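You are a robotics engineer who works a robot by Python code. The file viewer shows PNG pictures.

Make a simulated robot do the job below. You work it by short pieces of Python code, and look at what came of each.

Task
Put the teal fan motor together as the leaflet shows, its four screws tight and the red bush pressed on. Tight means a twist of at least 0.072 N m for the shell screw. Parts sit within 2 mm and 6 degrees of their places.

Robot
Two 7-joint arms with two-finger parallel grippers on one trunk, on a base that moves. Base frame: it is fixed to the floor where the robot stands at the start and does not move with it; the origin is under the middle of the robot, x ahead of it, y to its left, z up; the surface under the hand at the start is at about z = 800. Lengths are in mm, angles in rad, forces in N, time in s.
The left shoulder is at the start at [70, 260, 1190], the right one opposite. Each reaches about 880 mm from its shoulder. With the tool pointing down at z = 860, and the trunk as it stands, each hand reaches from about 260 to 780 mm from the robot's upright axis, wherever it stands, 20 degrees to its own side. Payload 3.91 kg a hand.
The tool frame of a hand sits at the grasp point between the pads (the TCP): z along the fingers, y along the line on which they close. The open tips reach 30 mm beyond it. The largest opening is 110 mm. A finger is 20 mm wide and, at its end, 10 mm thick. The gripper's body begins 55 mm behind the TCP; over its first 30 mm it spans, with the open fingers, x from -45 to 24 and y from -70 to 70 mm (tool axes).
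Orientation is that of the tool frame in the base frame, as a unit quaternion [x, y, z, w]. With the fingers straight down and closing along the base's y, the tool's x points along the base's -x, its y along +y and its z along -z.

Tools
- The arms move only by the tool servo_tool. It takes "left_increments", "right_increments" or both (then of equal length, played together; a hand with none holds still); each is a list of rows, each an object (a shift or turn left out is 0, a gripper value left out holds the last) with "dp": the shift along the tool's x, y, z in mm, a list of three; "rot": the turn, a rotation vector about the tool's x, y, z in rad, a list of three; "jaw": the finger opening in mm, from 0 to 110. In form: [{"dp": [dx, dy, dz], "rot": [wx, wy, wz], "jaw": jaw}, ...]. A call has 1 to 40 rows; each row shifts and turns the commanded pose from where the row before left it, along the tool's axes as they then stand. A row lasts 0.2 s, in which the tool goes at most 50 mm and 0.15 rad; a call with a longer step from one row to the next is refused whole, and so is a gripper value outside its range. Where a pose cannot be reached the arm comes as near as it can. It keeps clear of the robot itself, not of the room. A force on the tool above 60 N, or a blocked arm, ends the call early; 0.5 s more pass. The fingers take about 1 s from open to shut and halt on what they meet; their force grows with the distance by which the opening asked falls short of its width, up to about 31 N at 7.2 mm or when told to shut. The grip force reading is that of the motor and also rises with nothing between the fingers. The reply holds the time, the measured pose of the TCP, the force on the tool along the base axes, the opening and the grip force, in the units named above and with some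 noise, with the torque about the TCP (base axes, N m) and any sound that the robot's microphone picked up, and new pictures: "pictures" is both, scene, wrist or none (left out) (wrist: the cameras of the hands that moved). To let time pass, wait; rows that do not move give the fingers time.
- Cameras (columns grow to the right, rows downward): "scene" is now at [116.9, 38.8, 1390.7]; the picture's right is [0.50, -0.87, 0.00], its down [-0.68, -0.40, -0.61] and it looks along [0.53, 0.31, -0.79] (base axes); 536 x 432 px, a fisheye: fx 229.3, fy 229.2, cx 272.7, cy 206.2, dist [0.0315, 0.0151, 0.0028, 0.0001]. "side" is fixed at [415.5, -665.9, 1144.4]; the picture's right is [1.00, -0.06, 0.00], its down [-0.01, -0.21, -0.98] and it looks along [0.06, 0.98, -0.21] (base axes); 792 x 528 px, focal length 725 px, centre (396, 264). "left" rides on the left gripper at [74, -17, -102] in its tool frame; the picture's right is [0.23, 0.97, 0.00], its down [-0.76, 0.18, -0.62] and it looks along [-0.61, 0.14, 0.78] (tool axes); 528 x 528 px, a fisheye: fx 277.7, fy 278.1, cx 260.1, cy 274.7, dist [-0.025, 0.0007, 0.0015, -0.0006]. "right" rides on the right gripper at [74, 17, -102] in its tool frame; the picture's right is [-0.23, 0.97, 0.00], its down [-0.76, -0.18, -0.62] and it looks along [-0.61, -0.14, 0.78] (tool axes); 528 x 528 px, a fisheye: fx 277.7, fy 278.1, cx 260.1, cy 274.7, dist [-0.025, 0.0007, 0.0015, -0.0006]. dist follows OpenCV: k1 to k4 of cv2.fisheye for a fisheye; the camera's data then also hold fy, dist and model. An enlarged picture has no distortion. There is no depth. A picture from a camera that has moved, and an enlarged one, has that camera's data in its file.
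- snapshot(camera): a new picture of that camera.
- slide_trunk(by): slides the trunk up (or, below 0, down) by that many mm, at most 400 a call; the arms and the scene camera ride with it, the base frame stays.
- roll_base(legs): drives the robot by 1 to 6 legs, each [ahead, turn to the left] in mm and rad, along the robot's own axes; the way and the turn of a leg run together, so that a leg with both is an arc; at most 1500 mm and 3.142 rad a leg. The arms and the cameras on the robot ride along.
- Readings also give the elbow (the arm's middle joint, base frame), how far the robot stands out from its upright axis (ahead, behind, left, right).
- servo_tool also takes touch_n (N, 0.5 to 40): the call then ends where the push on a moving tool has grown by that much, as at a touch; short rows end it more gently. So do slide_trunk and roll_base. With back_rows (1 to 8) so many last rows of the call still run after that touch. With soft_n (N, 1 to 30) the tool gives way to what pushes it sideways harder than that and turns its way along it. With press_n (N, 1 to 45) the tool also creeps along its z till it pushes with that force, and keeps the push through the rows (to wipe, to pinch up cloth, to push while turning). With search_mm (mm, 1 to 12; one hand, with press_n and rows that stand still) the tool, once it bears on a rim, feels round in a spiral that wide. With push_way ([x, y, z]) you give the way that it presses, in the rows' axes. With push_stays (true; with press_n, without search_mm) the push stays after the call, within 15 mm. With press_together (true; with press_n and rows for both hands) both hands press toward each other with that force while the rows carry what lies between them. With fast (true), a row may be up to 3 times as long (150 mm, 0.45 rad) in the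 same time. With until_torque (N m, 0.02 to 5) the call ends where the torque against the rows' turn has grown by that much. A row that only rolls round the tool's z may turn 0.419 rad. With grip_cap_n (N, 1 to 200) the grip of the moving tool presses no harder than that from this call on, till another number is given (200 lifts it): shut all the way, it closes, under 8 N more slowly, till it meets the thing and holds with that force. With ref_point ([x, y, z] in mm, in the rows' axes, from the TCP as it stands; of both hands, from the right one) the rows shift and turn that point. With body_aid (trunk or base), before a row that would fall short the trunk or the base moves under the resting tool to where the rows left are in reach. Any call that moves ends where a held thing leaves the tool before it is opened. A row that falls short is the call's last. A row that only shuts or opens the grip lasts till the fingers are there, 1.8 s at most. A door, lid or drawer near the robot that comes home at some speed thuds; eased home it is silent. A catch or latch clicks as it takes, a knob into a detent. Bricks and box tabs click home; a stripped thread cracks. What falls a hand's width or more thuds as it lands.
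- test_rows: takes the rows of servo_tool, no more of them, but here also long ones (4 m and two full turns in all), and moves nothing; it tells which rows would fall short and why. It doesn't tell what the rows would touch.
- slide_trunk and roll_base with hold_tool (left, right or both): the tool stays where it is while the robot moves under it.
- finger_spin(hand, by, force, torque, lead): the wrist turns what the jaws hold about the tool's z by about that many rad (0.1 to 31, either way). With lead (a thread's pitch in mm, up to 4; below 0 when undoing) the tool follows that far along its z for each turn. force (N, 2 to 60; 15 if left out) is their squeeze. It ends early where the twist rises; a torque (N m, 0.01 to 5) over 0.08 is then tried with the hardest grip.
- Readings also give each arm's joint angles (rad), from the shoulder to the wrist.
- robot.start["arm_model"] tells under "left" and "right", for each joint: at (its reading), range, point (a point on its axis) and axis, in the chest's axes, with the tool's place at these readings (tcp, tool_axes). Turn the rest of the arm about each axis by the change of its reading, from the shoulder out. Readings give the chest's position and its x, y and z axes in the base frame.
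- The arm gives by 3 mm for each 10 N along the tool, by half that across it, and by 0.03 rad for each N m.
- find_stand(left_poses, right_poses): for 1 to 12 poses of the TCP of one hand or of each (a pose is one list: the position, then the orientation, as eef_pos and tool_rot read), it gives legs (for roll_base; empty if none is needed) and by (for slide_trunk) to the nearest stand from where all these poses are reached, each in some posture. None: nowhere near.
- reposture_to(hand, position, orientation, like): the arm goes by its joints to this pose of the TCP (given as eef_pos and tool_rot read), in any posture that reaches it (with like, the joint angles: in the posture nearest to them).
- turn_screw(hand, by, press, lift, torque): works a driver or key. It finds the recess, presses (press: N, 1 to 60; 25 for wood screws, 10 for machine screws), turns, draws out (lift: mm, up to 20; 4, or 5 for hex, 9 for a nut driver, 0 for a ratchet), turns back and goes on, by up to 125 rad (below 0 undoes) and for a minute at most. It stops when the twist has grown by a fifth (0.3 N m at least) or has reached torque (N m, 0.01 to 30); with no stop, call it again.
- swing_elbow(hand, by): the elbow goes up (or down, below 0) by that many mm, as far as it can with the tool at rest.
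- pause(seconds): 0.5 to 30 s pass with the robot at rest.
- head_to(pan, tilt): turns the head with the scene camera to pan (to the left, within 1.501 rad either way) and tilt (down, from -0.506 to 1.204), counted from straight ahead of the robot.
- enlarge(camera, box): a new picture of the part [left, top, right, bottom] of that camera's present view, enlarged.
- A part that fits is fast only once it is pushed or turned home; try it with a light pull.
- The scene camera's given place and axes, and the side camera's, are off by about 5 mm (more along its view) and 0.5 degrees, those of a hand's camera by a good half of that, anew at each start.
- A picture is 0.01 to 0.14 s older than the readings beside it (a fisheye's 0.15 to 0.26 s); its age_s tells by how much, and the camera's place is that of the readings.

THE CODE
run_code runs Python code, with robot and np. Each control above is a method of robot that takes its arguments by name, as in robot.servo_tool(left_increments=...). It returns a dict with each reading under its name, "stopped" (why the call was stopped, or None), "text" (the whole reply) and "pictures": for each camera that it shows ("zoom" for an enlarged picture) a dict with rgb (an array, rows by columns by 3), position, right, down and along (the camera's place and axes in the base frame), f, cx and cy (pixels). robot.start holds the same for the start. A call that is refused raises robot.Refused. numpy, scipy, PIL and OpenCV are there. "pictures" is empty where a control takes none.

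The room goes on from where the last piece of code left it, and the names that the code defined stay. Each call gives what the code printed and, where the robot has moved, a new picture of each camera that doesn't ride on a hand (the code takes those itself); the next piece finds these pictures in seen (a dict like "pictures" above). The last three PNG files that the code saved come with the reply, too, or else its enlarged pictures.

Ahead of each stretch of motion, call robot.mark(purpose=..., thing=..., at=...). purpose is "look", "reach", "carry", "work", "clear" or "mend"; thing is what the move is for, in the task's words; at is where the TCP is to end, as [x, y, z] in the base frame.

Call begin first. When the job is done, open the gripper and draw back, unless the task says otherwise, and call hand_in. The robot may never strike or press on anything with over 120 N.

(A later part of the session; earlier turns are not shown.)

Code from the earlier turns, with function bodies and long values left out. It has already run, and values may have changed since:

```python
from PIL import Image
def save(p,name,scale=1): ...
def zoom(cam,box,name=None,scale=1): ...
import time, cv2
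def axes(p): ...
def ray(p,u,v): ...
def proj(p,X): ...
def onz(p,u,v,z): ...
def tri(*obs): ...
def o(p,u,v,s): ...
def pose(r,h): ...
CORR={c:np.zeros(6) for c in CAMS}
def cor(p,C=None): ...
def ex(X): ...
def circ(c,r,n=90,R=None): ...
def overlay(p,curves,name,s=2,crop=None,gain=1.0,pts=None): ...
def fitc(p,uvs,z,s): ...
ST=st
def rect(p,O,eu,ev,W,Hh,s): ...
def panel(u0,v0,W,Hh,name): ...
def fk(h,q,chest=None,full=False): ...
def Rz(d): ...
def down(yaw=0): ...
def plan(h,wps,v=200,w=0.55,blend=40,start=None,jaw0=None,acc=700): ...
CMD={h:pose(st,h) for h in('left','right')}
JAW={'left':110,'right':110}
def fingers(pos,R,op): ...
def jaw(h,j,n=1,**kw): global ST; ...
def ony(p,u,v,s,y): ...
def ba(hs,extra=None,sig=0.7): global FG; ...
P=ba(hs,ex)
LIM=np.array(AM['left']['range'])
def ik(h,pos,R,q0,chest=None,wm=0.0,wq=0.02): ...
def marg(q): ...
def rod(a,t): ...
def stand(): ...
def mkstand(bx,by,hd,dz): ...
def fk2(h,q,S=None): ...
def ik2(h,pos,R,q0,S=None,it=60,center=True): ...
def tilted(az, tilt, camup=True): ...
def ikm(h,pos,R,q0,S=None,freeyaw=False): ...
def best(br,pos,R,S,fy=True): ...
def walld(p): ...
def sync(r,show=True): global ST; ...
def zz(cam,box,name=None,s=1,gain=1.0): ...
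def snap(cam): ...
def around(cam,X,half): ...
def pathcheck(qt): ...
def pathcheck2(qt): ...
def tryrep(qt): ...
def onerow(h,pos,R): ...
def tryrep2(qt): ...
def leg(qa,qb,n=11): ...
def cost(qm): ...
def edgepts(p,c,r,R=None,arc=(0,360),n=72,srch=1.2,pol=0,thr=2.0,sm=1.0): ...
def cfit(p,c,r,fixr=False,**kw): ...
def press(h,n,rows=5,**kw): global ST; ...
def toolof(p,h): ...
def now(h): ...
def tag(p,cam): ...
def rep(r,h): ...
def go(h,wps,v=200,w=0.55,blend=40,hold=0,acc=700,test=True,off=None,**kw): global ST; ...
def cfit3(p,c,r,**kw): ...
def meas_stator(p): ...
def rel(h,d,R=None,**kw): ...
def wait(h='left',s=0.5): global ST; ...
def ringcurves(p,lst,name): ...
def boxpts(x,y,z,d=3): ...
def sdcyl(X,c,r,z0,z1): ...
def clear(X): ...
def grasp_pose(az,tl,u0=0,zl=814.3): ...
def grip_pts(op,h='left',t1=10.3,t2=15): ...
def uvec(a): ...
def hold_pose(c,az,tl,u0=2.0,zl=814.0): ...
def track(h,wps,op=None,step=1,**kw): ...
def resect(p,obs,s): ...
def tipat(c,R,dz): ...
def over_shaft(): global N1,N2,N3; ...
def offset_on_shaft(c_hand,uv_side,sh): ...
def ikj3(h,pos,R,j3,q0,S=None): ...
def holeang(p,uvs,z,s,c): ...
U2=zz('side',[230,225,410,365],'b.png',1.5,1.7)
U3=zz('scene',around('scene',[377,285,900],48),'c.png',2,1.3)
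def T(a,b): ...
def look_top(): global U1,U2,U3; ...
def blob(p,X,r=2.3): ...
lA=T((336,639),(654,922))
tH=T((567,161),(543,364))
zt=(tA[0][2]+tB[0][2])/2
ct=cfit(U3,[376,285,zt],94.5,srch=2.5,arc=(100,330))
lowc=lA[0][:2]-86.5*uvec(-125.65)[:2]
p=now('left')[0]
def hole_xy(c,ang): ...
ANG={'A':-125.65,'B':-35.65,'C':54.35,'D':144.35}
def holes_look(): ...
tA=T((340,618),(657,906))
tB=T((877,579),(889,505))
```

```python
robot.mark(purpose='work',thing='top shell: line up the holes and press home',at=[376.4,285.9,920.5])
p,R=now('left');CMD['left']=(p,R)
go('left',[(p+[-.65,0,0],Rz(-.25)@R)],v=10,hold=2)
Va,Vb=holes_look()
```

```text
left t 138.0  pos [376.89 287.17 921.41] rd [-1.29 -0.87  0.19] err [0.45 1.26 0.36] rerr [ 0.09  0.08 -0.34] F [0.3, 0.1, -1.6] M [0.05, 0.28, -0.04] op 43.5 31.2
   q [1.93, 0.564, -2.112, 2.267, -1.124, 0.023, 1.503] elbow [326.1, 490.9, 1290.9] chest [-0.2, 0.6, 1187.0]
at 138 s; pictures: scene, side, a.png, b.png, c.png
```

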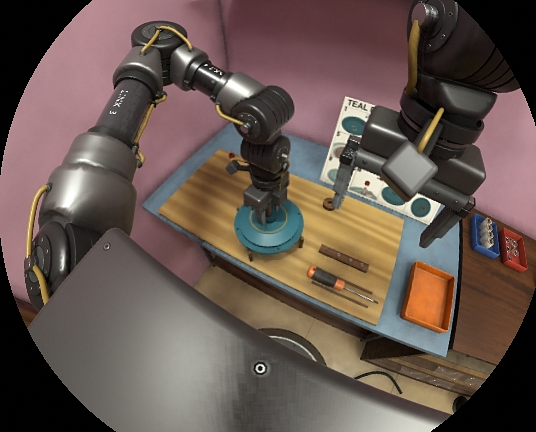

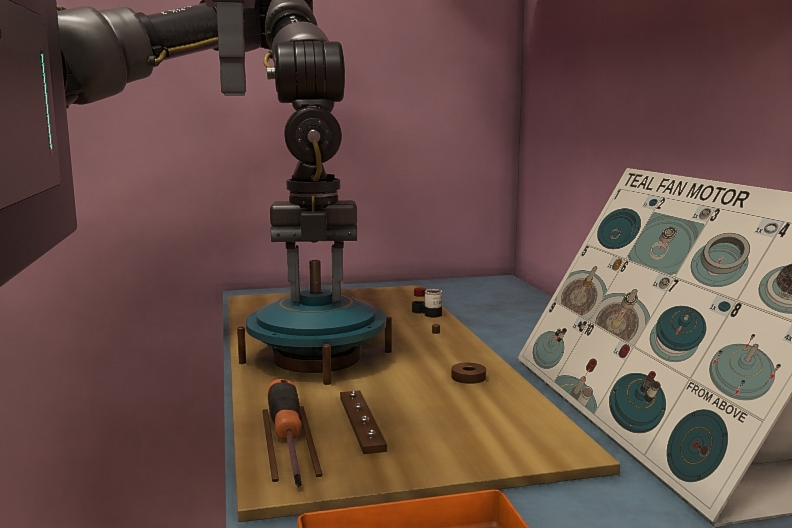

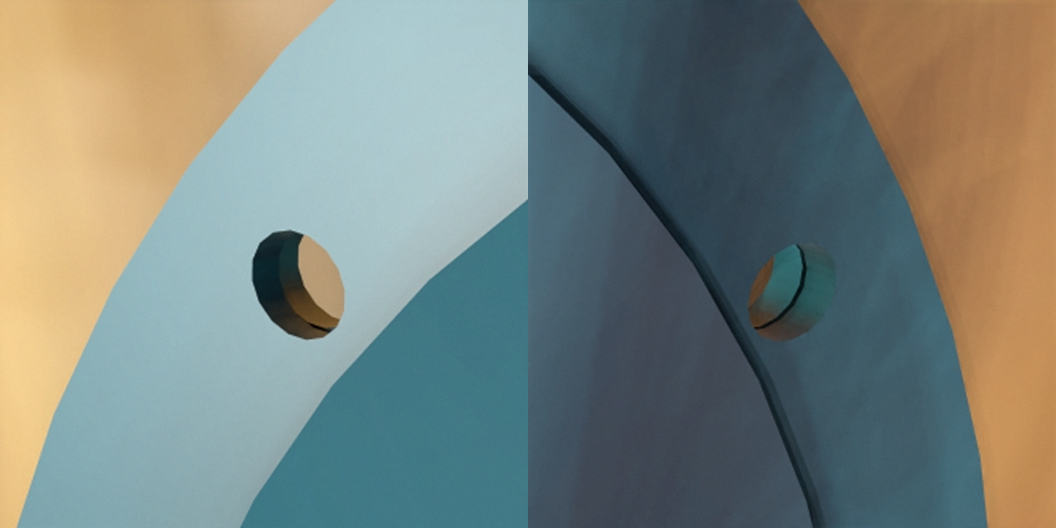

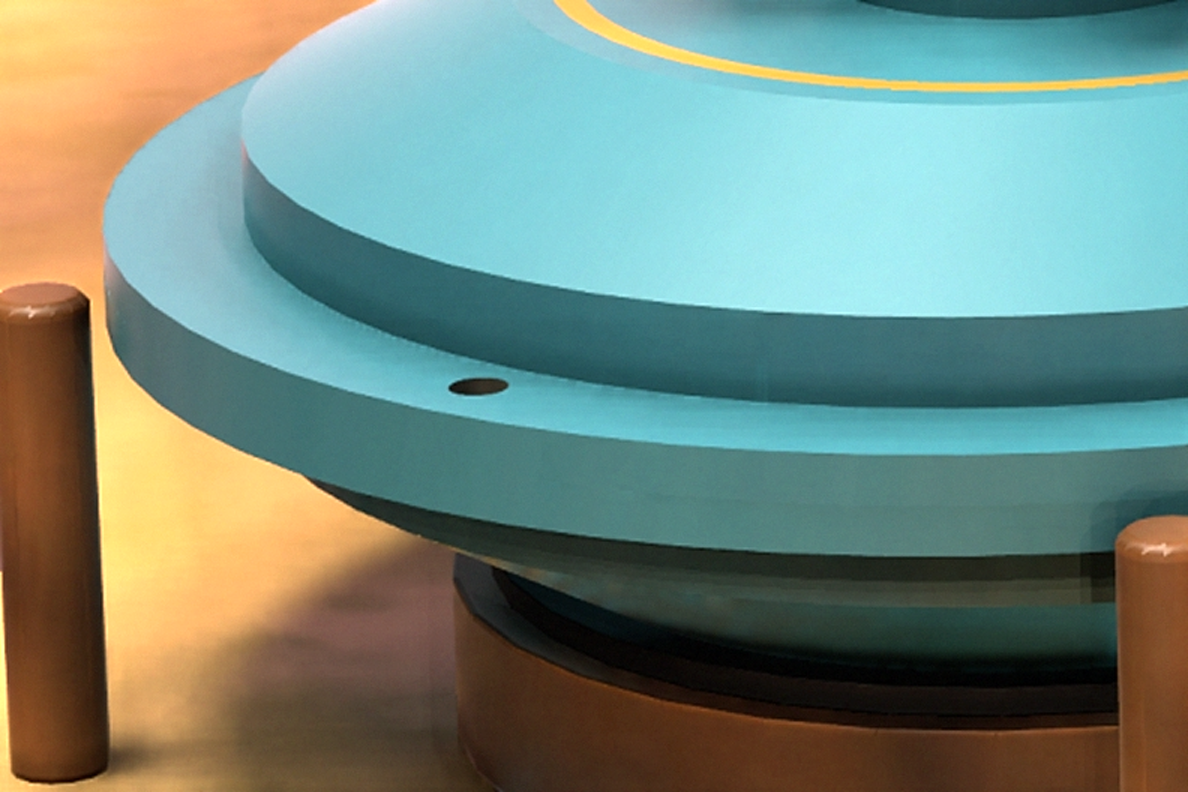

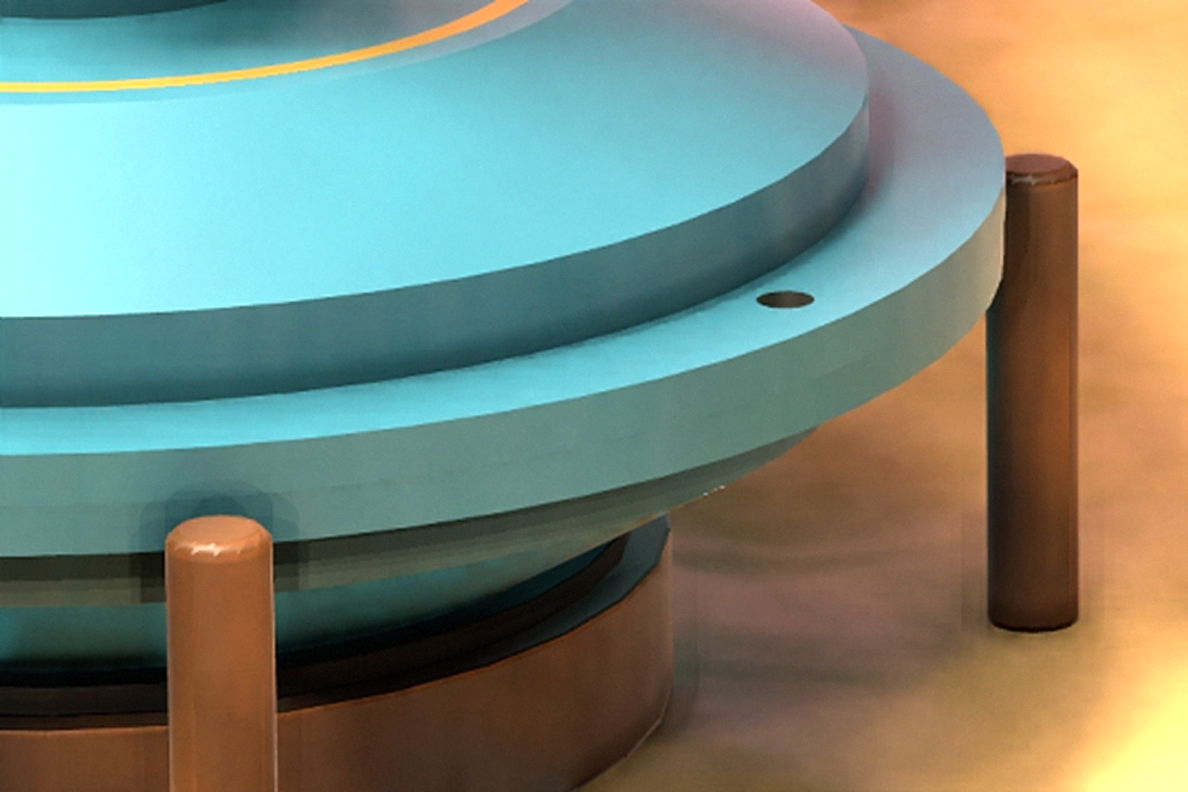

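```python
press('left',12,rows=4)
Va,Vb=holes_look()
Z1=zz('side',[335,385,395,425],'c.png',1.5,1.8)
for k,uv in [('sc2',None)]:
    y=P[k][1];print(P[k],(proj(cor(Z1),P[k])[0]+.5)*1.5)
print('wall',cfit(U3,[376.6,285,877.5],80.5,srch=2,arc=(150,300)),ony(Vb,0,317,1.5,284.6-80.5),ony(Vb,0,407,1.5,284.6-80.5))
```

```text
left t 139.0  pos [376.9  287.16 921.42] rd [-1.3  -0.86  0.18] err [0.46 1.25 0.37] rerr [ 0.08  0.06 -0.37] F [-1.0, 0.7, 8.0] M [0.01, 0.2, -0.03] op 43.5 30.6
   q [1.929, 0.565, -2.112, 2.264, -1.126, 0.023, 1.497] elbow [324.5, 490.9, 1288.5] chest [-0.5, 0.7, 1188.0]
[428.63  84.12 825.43] [468.08 387.76]
wall (array([376.39, 284.35, 877.5 ]), 80.26, 72, 0.04) [371.11 204.1  876.83] [370.88 204.1  867.95]
at 139 s; pictures: scene, side, a.png, b.png, c.png
```

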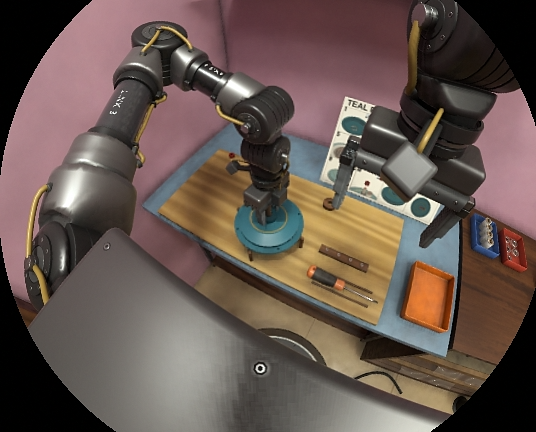

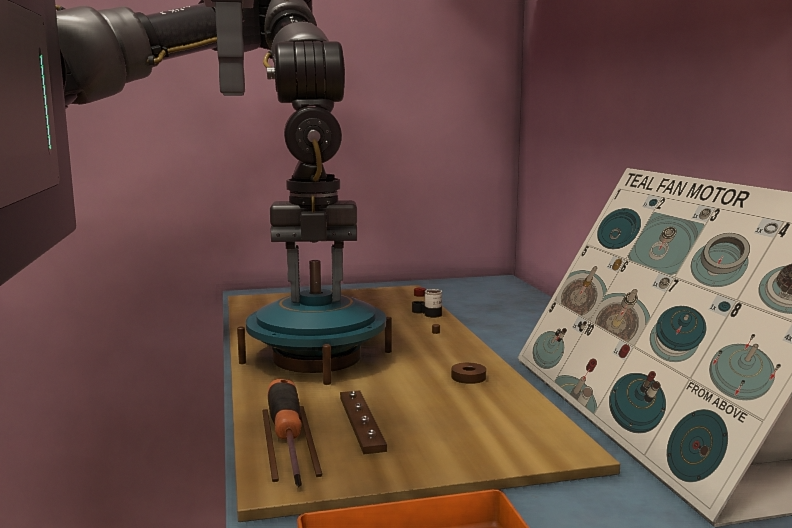

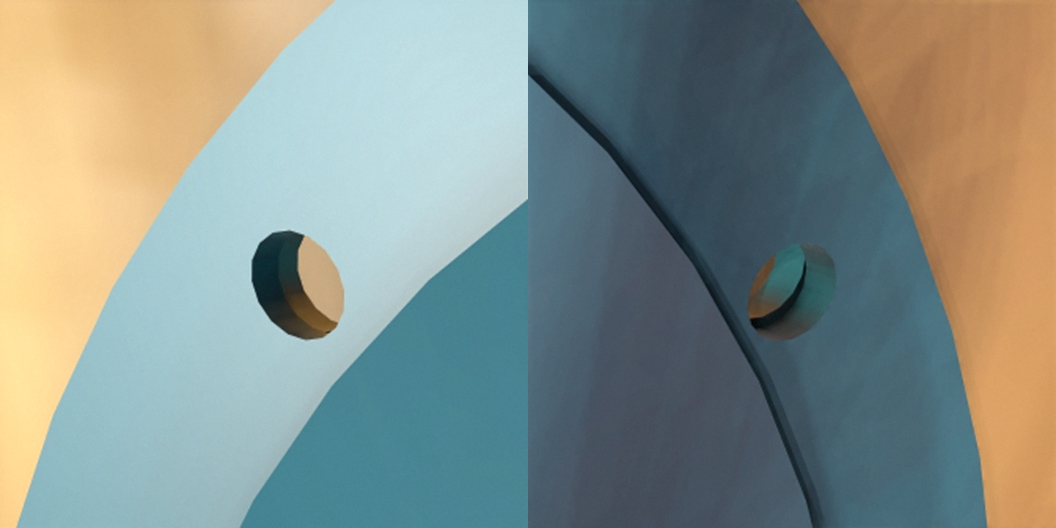

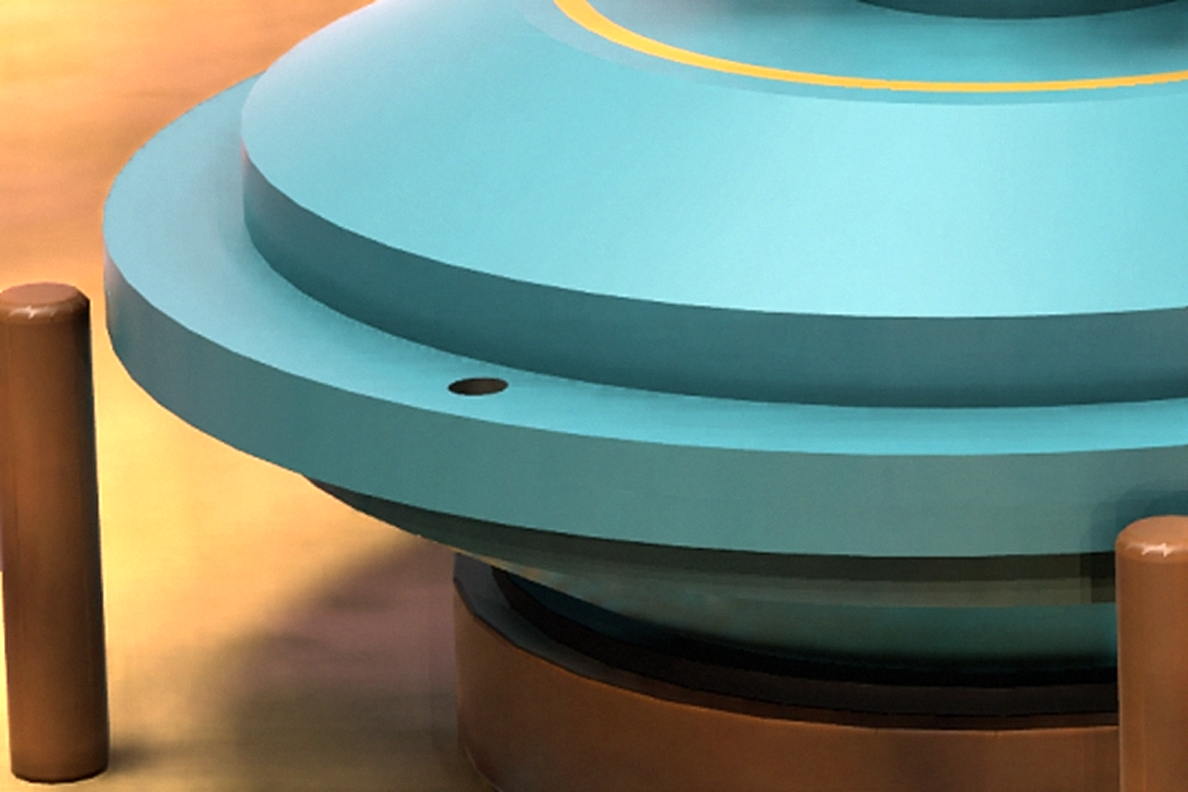

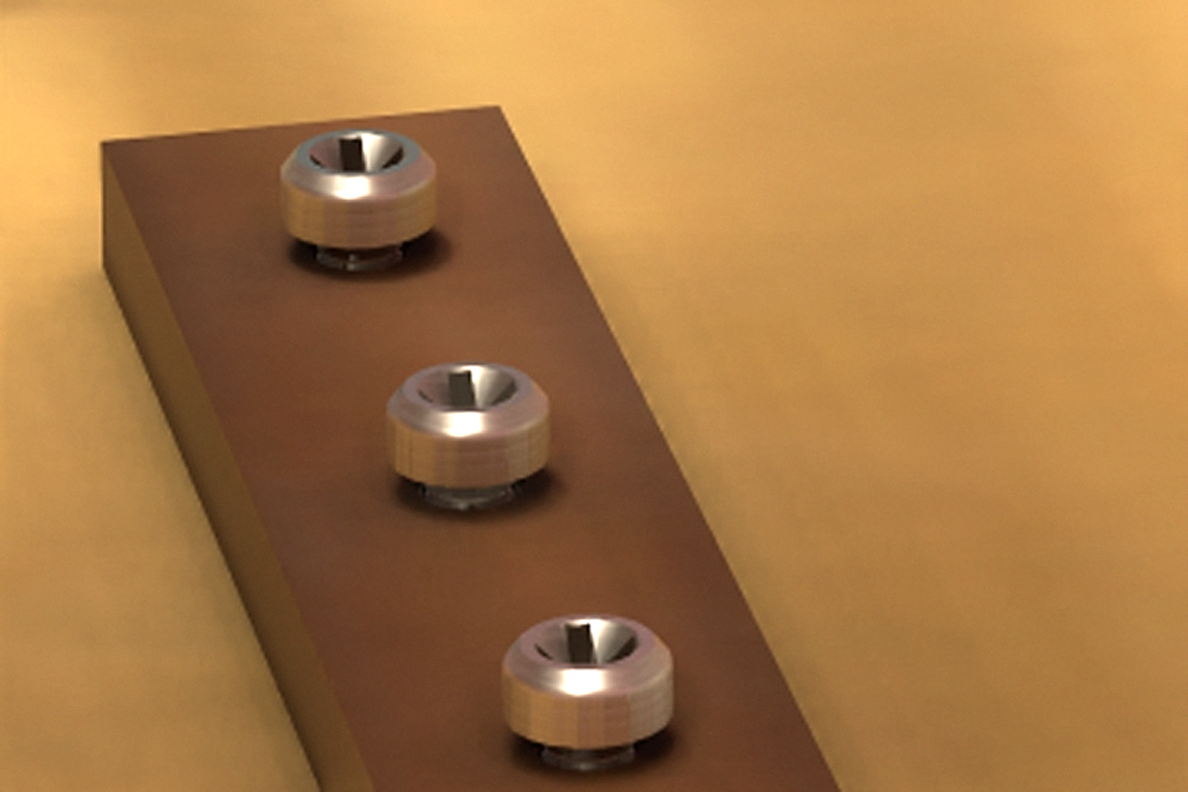

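```python
S0=snap('scene');S1=snap('side');S2=snap('right');S3=snap('left')
Image.fromarray(cv2.resize(S0['rgb'],None,fx=2,fy=2,interpolation=cv2.INTER_CUBIC)).save('a.png')
Image.fromarray(cv2.resize(S1['rgb'],None,fx=1.5,fy=1.5,interpolation=cv2.INTER_CUBIC)).save('b.png')
Image.fromarray(cv2.resize(S2['rgb'],None,fx=2,fy=2,interpolation=cv2.INTER_CUBIC)).save('c.png')
print(ST['text']); print(CORR); print(P)
```

```text
time_s: 139.0
left_eef_pos: [375.6, 286.3, 921.6]
left_tool_rot: [0.701, 0.713, 0.002, -0.002]
left_force: [-1.0, 0.7, 8.0]
left_mean force: [-0.59, 0.68, 5.5]
left_moment: [0.01, 0.2, -0.03]
left_opening: 43.5
left_grasp_force: 30.6
left_joint angles: [1.929, 0.565, -2.112, 2.264, -1.126, 0.023, 1.497]
left_elbow: [324.5, 490.9, 1288.5]
right_eef_pos: [312.2, 48.0, 1186.2]
right_tool_rot: [-0.069, 0.998, 0.0, -0.001]
right_force: [0.4, -0.6, 0.7]
right_mean force: [0.07, 0.2, -0.25]
right_moment: [-0.03, 0.03, -0.02]
right_opening: 110.1
right_grasp_force: 0.0
right_joint angles: [2.281, 0.035, -1.351, 2.014, -1.421, 0.733, -2.592]
right_elbow: [382.3, -191.7, 1438.3]
left joints allow a turn about the tool's z of: [4.363, -1.396]
trunk travel left (down, up): [-698.0, 242.0]
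robot x, y, heading: [2.7, 0.0, 0.138]
stands out: [471.0, 284.0, 518.0, 323.0]
chest position: [-0.5, 0.7, 1188.0]
chest axes: [[0.9904, 0.138, 0.0005], [-0.138, 0.9904, 0.0001], [-0.0005, -0.0001, 1.0]]
head pan, tilt: [0.524, 0.911]
{'side': array([ 1.36, -2.87, -0.03, -0.83,  0.71, -7.4 ]), 'scene': array([ 6.83,  5.35, -3.41,  5.59, 11.65,  2.08]), 'left': array([-1.29, -0.91,  0.65, -7.38,  3.82, -4.85]), 'right': array([ 0.44,  2.24,  1.59,  2.41, -2.84, -5.71])}
{'A': array([325.22, 213.93, 862.99]), 'B': array([445.75, 233.36, 862.99]), 'C': array([426.01, 353.96, 863.02]), 'D': array([305.56, 334.46, 863.02]), 'post-y': array([391.68, 184.78, 861.86]), 'post+x': array([474.62, 299.85, 861.59]), 'post-x': array([276.63, 267.69, 861.66]), 'post+y': array([359.29, 382.66, 862.01]), 'stub': array([552.48, 383.99, 823.52]), 'seat': array([375.37, 283.78, 842.96]), 'brg': array([487.1 , 592.32, 823.12]), 'red': array([551.01, 609.72, 824.04]), 'cap': array([559.89, 478.61, 853.13]), 'capring': array([537.24, 501.22, 828.21]), 'spacer': array([555.21, 563.25, 824.67]), 'top': array([345.31, 524.59, 852.12]), 'shaft': array([570.3 , 193.89, 923.56]), 'sc1': array([423.05, 118.5 , 825.43]), 'sc2': array([428.63,  84.12, 825.43]), 'sc3': array([434.41,  49.28, 825.43]), 'sc4': array([440.07,  14.45, 825.41]), 'tip': array([372.21, -74.71, 817.36]), 't1': array([283.05, 465.35, 817.58]), 't2': array([404.63, 462.  , 817.26]), 't4': array([286.23, 587.03, 818.08]), 't3': array([407.81, 583.61, 817.72])}
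at 139 s; pictures: a.png, b.png, c.png
```

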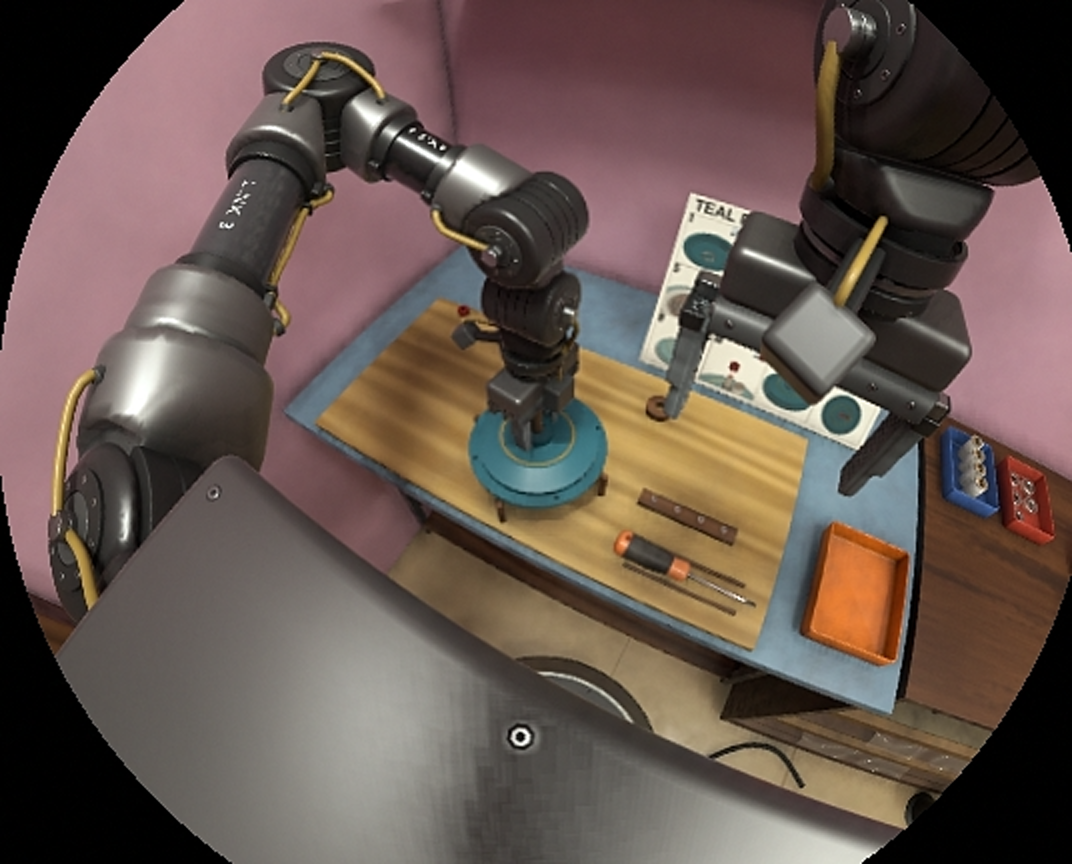

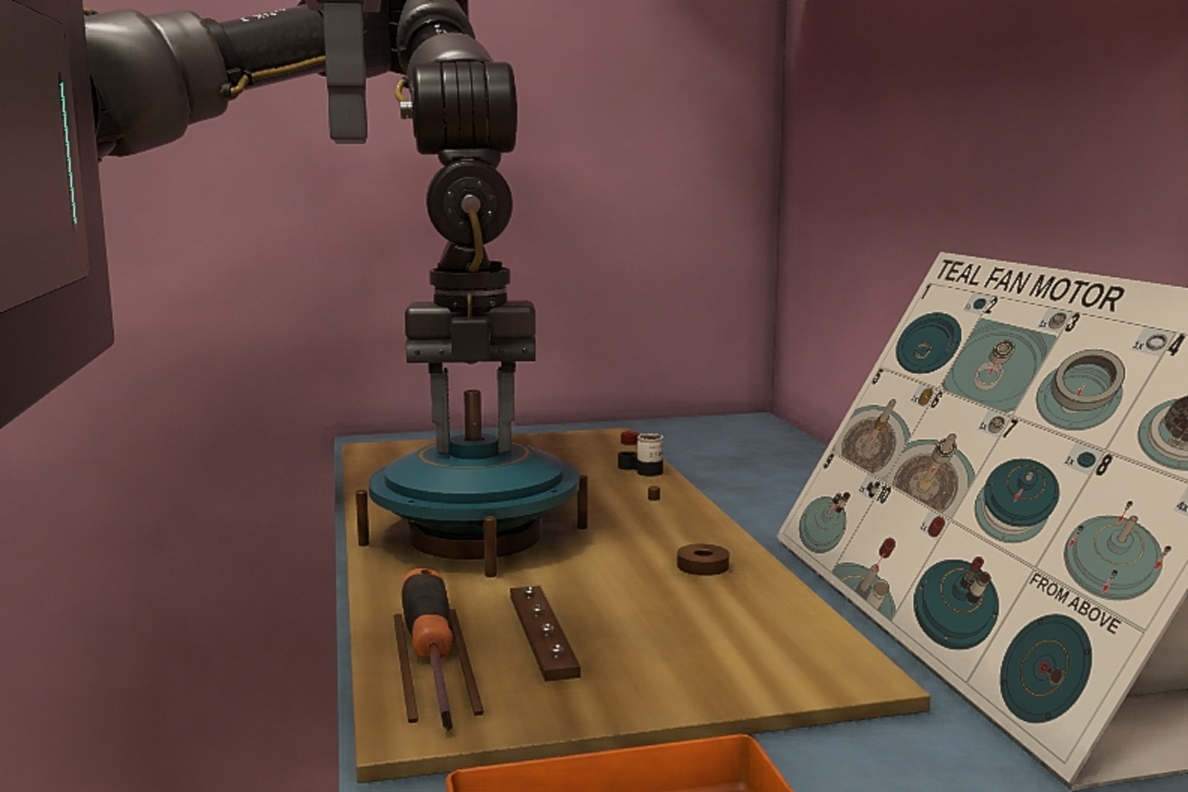

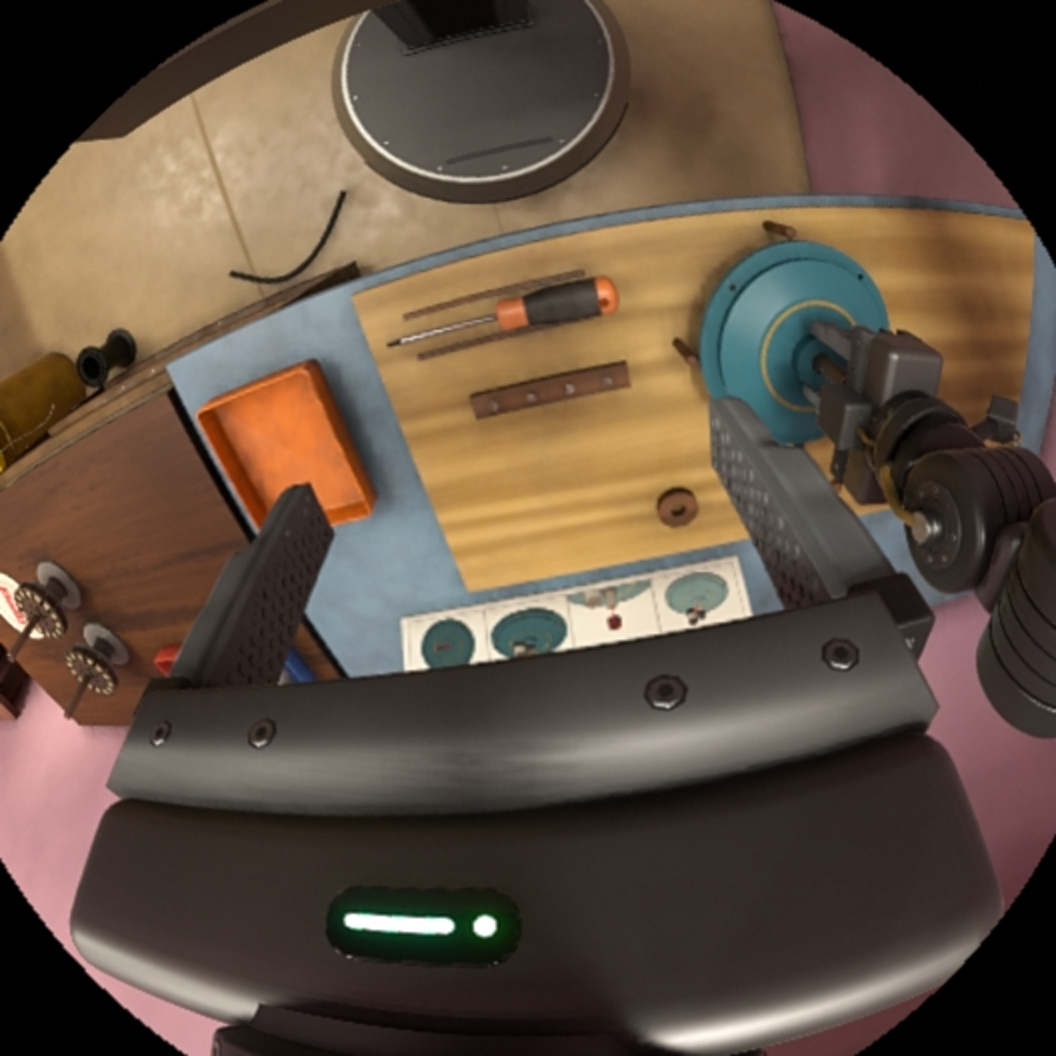

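```python
CMD['left']=now('left');p0=CMD['left'][0];print(p0)
for k in ['sc1','sc2','sc3','sc4']:
  for yaw in (-126,-36):
    T=P[k]+[0,0,25]-6*down(yaw)[:,0]
    rows,_,_=plan('left',[(p0+[0,0,75],None,56),([T[0],T[1],990],down(yaw),24),(T,None)])
    print(k,yaw,len(rows),robot.test_rows(left_increments=rows[:40])['text'][:300])
q0=np.array(ST['left_joint angles']);S=stand()
for k,yaw,xo in [('A',-125.65,6),('B',-35.65,6),('C',-125.65,-6),('D',-35.65,-6),('A',-305.65,-6),('B',-215.65,-6)]:
    T=hole_xy([376.4,284.6],ANG[k])+[0,0,36]-xo*down(yaw)[:,0]
    qq=q0.copy();qq[6]=1.5+np.radians(yaw+89)
    q,e=ikm('left',T,down(yaw),qq,S);print(k,yaw,T,q,round(e,1),marg(q).min())
a=zz('side',[330,380,400,460],'a.png',1.3,1.6)
b=zz('right',[225,170,325,220],'b.png',1.5,1.3)
```

```text
[376.9  287.16 921.42]
sc1 -126 13 every row is in reach
sc1 -36 16 every row is in reach
sc2 -126 13 every row is in reach
sc2 -36 16 every row is in reach
sc3 -126 14 left hand would fall short: row 9 (row 9: the arm would meet the other arm; short by 34.0 mm and 0.087 rad; another posture of the arm reaches the last pose; with body_aid the robot looks for a place from which the rows are in reach)
sc3 -36 16 every row is in reach
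sc4 -126 14 left hand would fall short: row 8, 9, 10 (row 8: the arm would meet the other arm; short by 25.0 mm and 0.052 rad; another posture of the arm reaches the last pose; with body_aid the robot looks for a place from which the rows are in reach)
sc4 -36 16 every row is in reach
A -125.65 [322.49 209.44 904.  ] [ 1.92  0.29 -2.16  2.42 -1.   -0.11  1.24] 0.0 0.08957690450094713
B -35.65 [451.56 230.69 904.  ] [ 1.88  0.35 -2.14  1.95 -1.05  0.11  2.35] 0.0 0.4194974403512879
C -125.65 [430.31 359.76 904.  ] [ 1.9   0.68 -2.18  1.99 -1.11  0.08  0.49] 0.0 0.3566931262052495
D -35.65 [301.24 338.51 904.  ] [ 1.95  0.75 -2.25  2.49 -1.1  -0.14  2.42] 0.1 0.021481322596486052
A -305.65 [322.49 209.44 904.  ] [ 1.92  0.29 -2.16  2.42 -1.   -0.11 -1.9 ] 0.0 0.08922761942210133
B -215.65 [451.56 230.69 904.  ] [ 1.88  0.35 -2.14  1.95 -1.04  0.11 -0.79] 0.0 0.42182477687554454
at 139 s; pictures: scene, side, a.png, b.png
```

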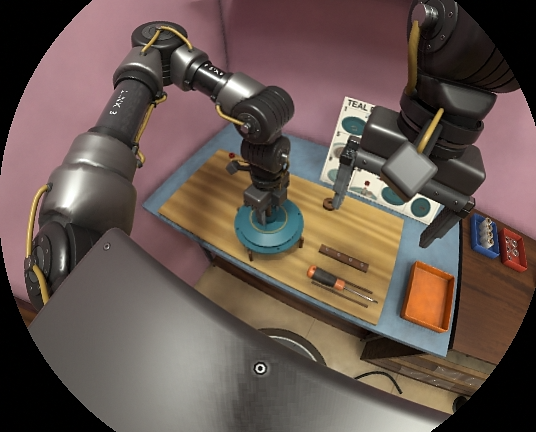

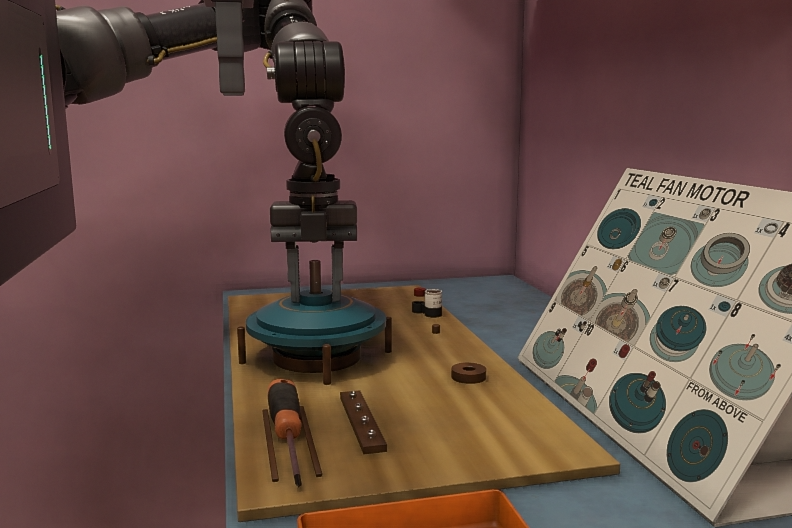

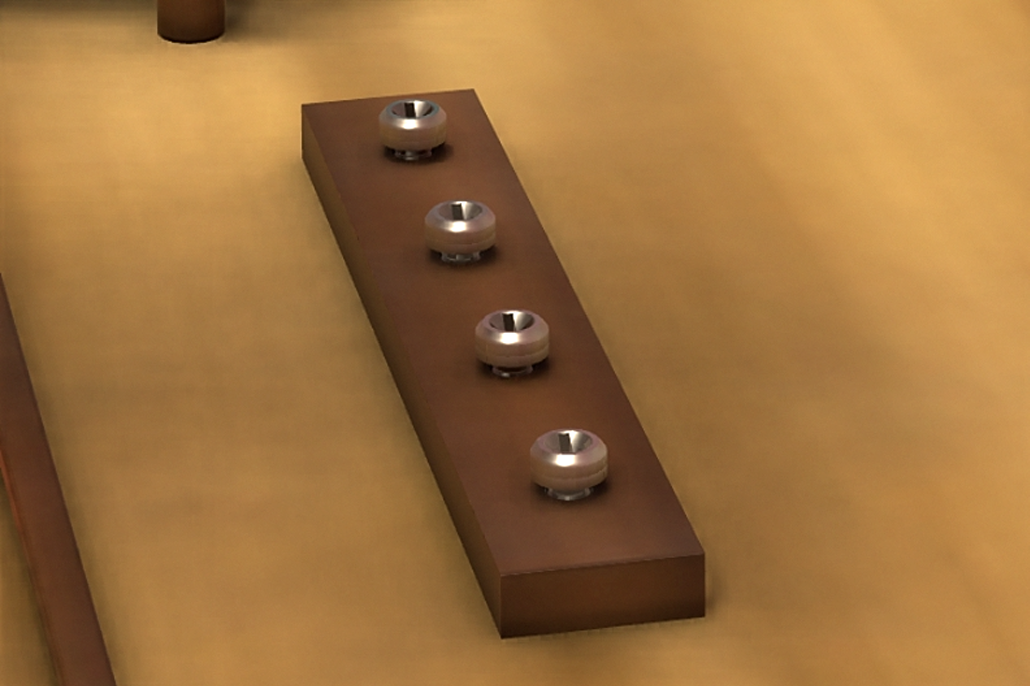

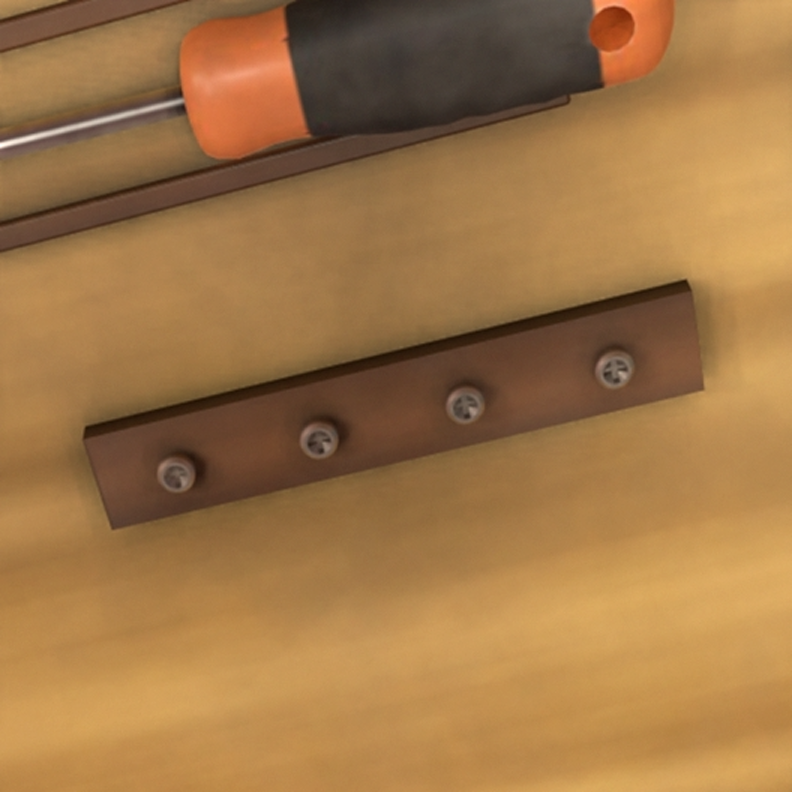

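```python
print(LIM)
M=np.array([376.4,284.6])
poses={}
for k,yaw,xo in [('A',-125.65,6),('B',-35.65,6),('C',-125.65,-6),('D',-35.65,-6)]:
    poses['p'+k]=(hole_xy(M,ANG[k])+[0,0,36]-xo*down(yaw)[:,0],yaw)
    poses['h'+k]=(hole_xy(M,ANG[k])+[0,0,110]-xo*down(yaw)[:,0],yaw)
    poses['d'+k]=(hole_xy(M,ANG[k])+[0,0,190],-150)
poses['sc4']=(P['sc4']+[0,0,25],-36);poses['ho']=(np.array([400,30,1090]),-170);poses['cap']=(np.array([545,493,850.]),-135);poses['bush']=(np.array([551,610,845.]),-135);poses['bp']=(np.array([376,285,975.]),-135)
for bx,hd,dz in [(0,8,0),(-30,8,0),(-50,8,0),(-70,8,0),(0,8,-100),(0,15,0),(-50,8,-60)]:
    S=mkstand(bx*np.cos(np.radians(hd)),bx*np.sin(np.radians(hd)),hd,dz);out=[]
    for k,(T,yaw) in poses.items():
        qq=q0.copy();qq[6]=1.5+np.radians(yaw+89)
        q,e=ikm('left',T,down(yaw),qq,S);m=marg(q)[:6];out.append('%s %.2f/%d%s'%(k,m.min(),m.argmin()+1,'' if e<1 else 'E%.0f'%e))
    print(bx,hd,dz,' '.join(out))
for uv in [(500,575),(501,637),(703,553),(705,615)]:
    print(onz(*o(cor(a),*uv,1.3),812.3))
B1=onz(*o(cor(a),501,637,1.3),812.3);print(ony(a,500,575,1.3,B1[1]))
B1=onz(*o(cor(a),705,615,1.3),812.3);print(ony(a,703,553,1.3,B1[1]))
c=zz('side',[255,370,345,495],'a.png',1.3,1.6)
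d=zz('right',[185,125,320,195],'b.png',2,1.3)
```

```text
[[-1.15  2.97]
 [-0.4   2.57]
 [-2.57  2.57]
 [ 0.03  2.51]
 [-1.47  1.47]
 [-2.01  2.01]
 [-3.    3.  ]]
0 8 0 pA 0.09/4 hA 0.04/4 dA 0.07/4 pB 0.42/5 hB 0.42/5 dB 0.42/5 pC 0.36/5 hC 0.33/5 dC 0.31/5 pD 0.03/4 hD 0.00/4E5 dD 0.00/4 sc4 0.23/2 ho 0.34/2 cap 0.36/5 bush 0.30/3 bp 0.22/4
-30 8 0 pA 0.19/4 hA 0.14/4 dA 0.17/4 pB 0.42/5 hB 0.41/5 dB 0.41/3 pC 0.36/5 hC 0.33/5 dC 0.30/5 pD 0.13/4 hD 0.08/4 dD 0.11/4 sc4 0.22/2 ho 0.33/2 cap 0.35/5 bush 0.00/3E7 bp 0.34/4
-50 8 0 pA 0.26/4 hA 0.22/4 dA 0.24/4 pB 0.41/5 hB 0.41/5 dB 0.39/3 pC 0.36/5 hC 0.33/5 dC 0.30/5 pD 0.21/4 hD 0.16/4 dD 0.19/4 sc4 0.22/2 ho 0.32/2 cap 0.33/5 bush 0.00/3E20 bp 0.39/5
-70 8 0 pA 0.34/4 hA 0.29/4 dA 0.31/4 pB 0.41/5 hB 0.40/5 dB 0.38/3 pC 0.36/5 hC 0.33/5 dC 0.30/5 pD 0.28/4 hD 0.23/4 dD 0.26/4 sc4 0.21/2 ho 0.30/2 cap 0.22/3 bush 0.00/3E34 bp 0.38/5
0 8 -100 pA 0.04/4 hA 0.07/4 dA 0.19/4 pB 0.42/5 hB 0.42/5 dB 0.39/5 pC 0.32/5 hC 0.30/5 dC 0.26/5 pD 0.00/4E5 hD 0.00/4 dD 0.13/4 sc4 0.25/2 ho 0.36/2 cap 0.28/5 bush 0.20/5 bp 0.25/4
0 15 0 pA 0.21/4 hA 0.16/4 dA 0.18/4 pB 0.44/5 hB 0.44/5 dB 0.45/3 pC 0.39/5 hC 0.37/5 dC 0.36/5 pD 0.14/4 hD 0.09/4 dD 0.12/4 sc4 0.10/2 ho 0.22/2 cap 0.35/5 bush 0.00/3E7 bp 0.35/4
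-50 8 -60 pA 0.22/4 hA 0.22/4 dA 0.30/4 pB 0.41/5 hB 0.40/3 dB 0.37/3 pC 0.34/5 hC 0.31/5 dC 0.27/5 pD 0.16/4 hD 0.16/4 dD 0.25/4 sc4 0.23/2 ho 0.32/2 cap 0.28/5 bush 0.00/3E19 bp 0.38/5
[431.56   7.26 812.3 ]
[431.26  -8.4  812.3 ]
[455.64  11.24 812.3 ]
[454.94  -4.62 812.3 ]
[431.22  -8.4  819.99]
[454.74  -4.62 820.05]
at 139 s; pictures: a.png, b.png
```

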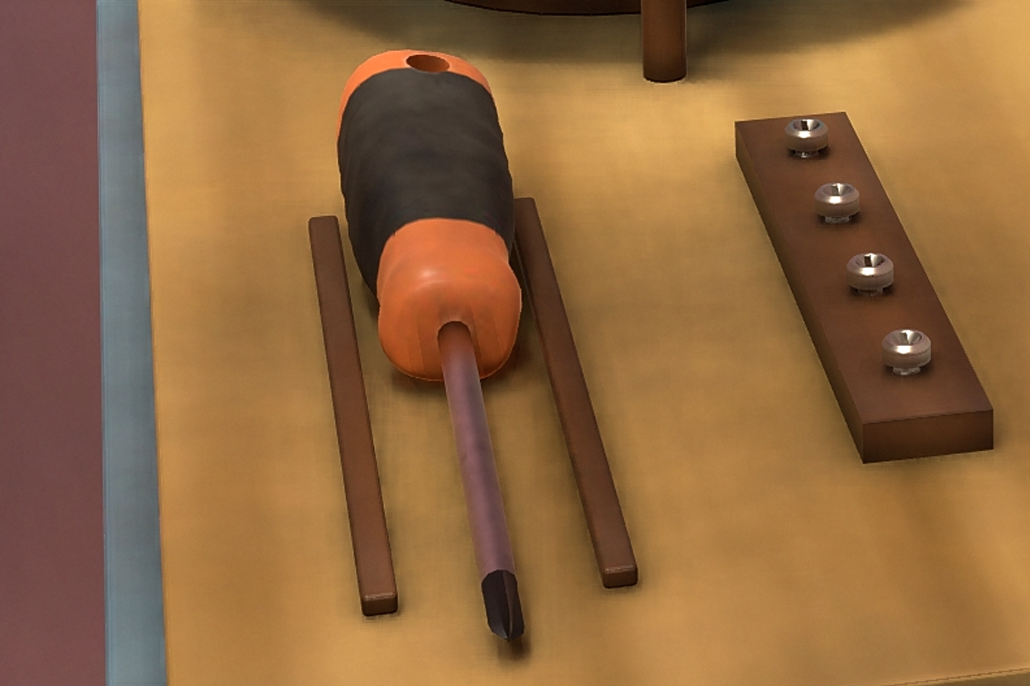

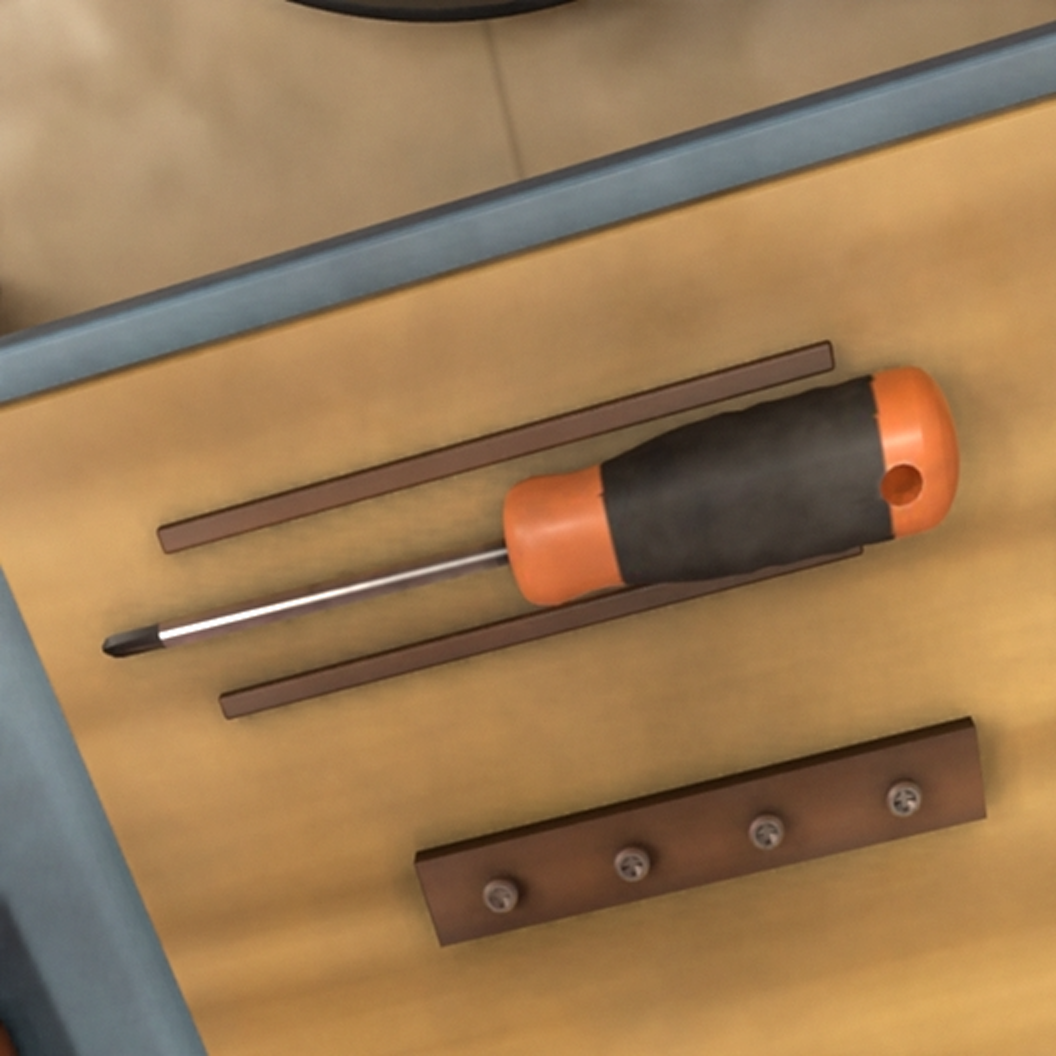

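```python
sc4=onz(*o(cor(a),568,492,1.3),820.0);print(sc4,ony(a,569,441,1.3,sc4[1]),ony(a,530,462,1.3,sc4[1]),ony(a,608,462,1.3,sc4[1]))
robot.mark(purpose='clear',thing='top shell',at=[377,287,990])
CMD['left']=now('left')
r=robot.servo_tool(left_increments=[{'jaw':58,'dp':[0,0,-1.5]}]+[{'dp':[0,0,0]}]+[{'dp':[0,0,-z]} for z in (6,16,24,16,8)]);ST=r;JAW['left']=58;rep(r,'left')
robot.mark(purpose='reach',thing='first screw',at=[423,118,860])
r=robot.roll_base(legs=[[-50,0]]);sync(r)
print(r['stopped'])
```

```text
[439.8   12.52 820.  ] [439.96  12.52 826.46] [435.35  12.52 823.96] [444.54  12.52 823.65]
left t 140.9  pos [376.59 284.65 990.57] rd [ 1.01 -0.35  0.43] err [-0.3  -2.51 69.15] rerr [ 0.04 -0.01  0.07] F [-0.8, -0.1, 1.1] M [-0.01, -0.02, 0.0] op 58.5 0.1
   q [2.082, 0.588, -2.03, 2.299, -1.18, 0.209, 1.531] elbow [302.7, 493.3, 1337.6] chest [-0.4, 1.1, 1186.6]
left t 142.5  pos [329.23 277.31 987.95] rd [-0.23  0.09 -0.65] err [ 0.23 -0.09  0.65] rerr [-0.02  0.02  0.02] F [0.4, 0.1, -0.8] M [0.01, 0.04, -0.01] op 58.5 0.0
   q [2.082, 0.588, -2.03, 2.299, -1.18, 0.209, 1.531] elbow [250.1, 488.5, 1338.1] chest [-46.5, -5.4, 1187.1]
[-52.7, -8.4, 0.137] [472.0, 284.0, 523.0, 323.0]
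None
at 143 s; pictures: scene, side
```

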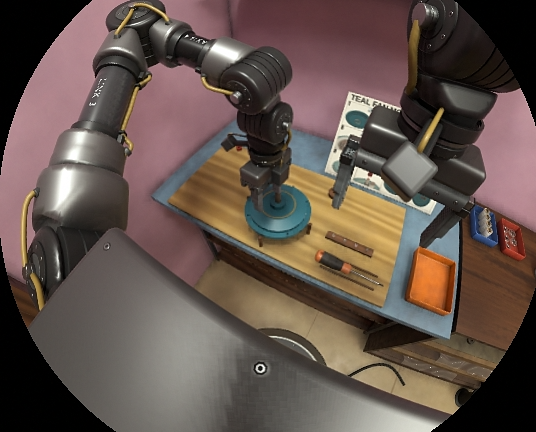

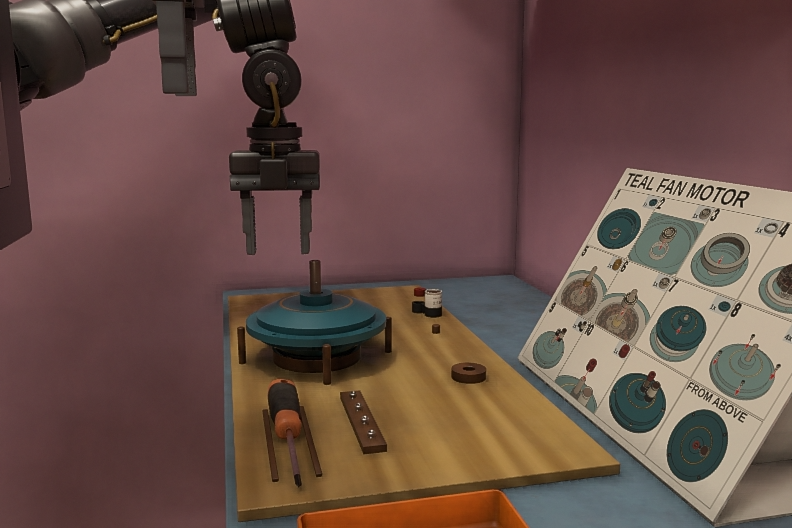

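```python
YA=-125.65;RA=down(YA)
T=np.array([423.5,119,0])-6*RA[:,0]
robot.mark(purpose='reach',thing='first screw',at=[T[0],T[1],851])
go('left',[([375,190,985],down(-108),40),([T[0],T[1],905],RA,24),([T[0],T[1],862],None,22)],hold=2,blend=45)
H1=zz('left',around('left',[423,118.5,826],40),'a.png',2,1.4)
H2=zz('side',[325,365,385,405],'b.png',1.5,1.6)
```

```text
left t 145.4  pos [419.32 115.62 862.  ] rd [ 0.48 -1.32  1.  ] err [-0.68  1.49  0.  ] rerr [-0.08  0.02  0.01] F [0.2, 0.0, 0.6] M [0.01, -0.02, -0.02] op 22.3 0.1
   q [1.765, 0.072, -2.094, 1.745, -1.04, 0.105, 0.894] elbow [356.9, 312.4, 1244.2] chest [-48.6, -6.7, 1185.4]
at 145 s; pictures: scene, side, a.png, b.png
```

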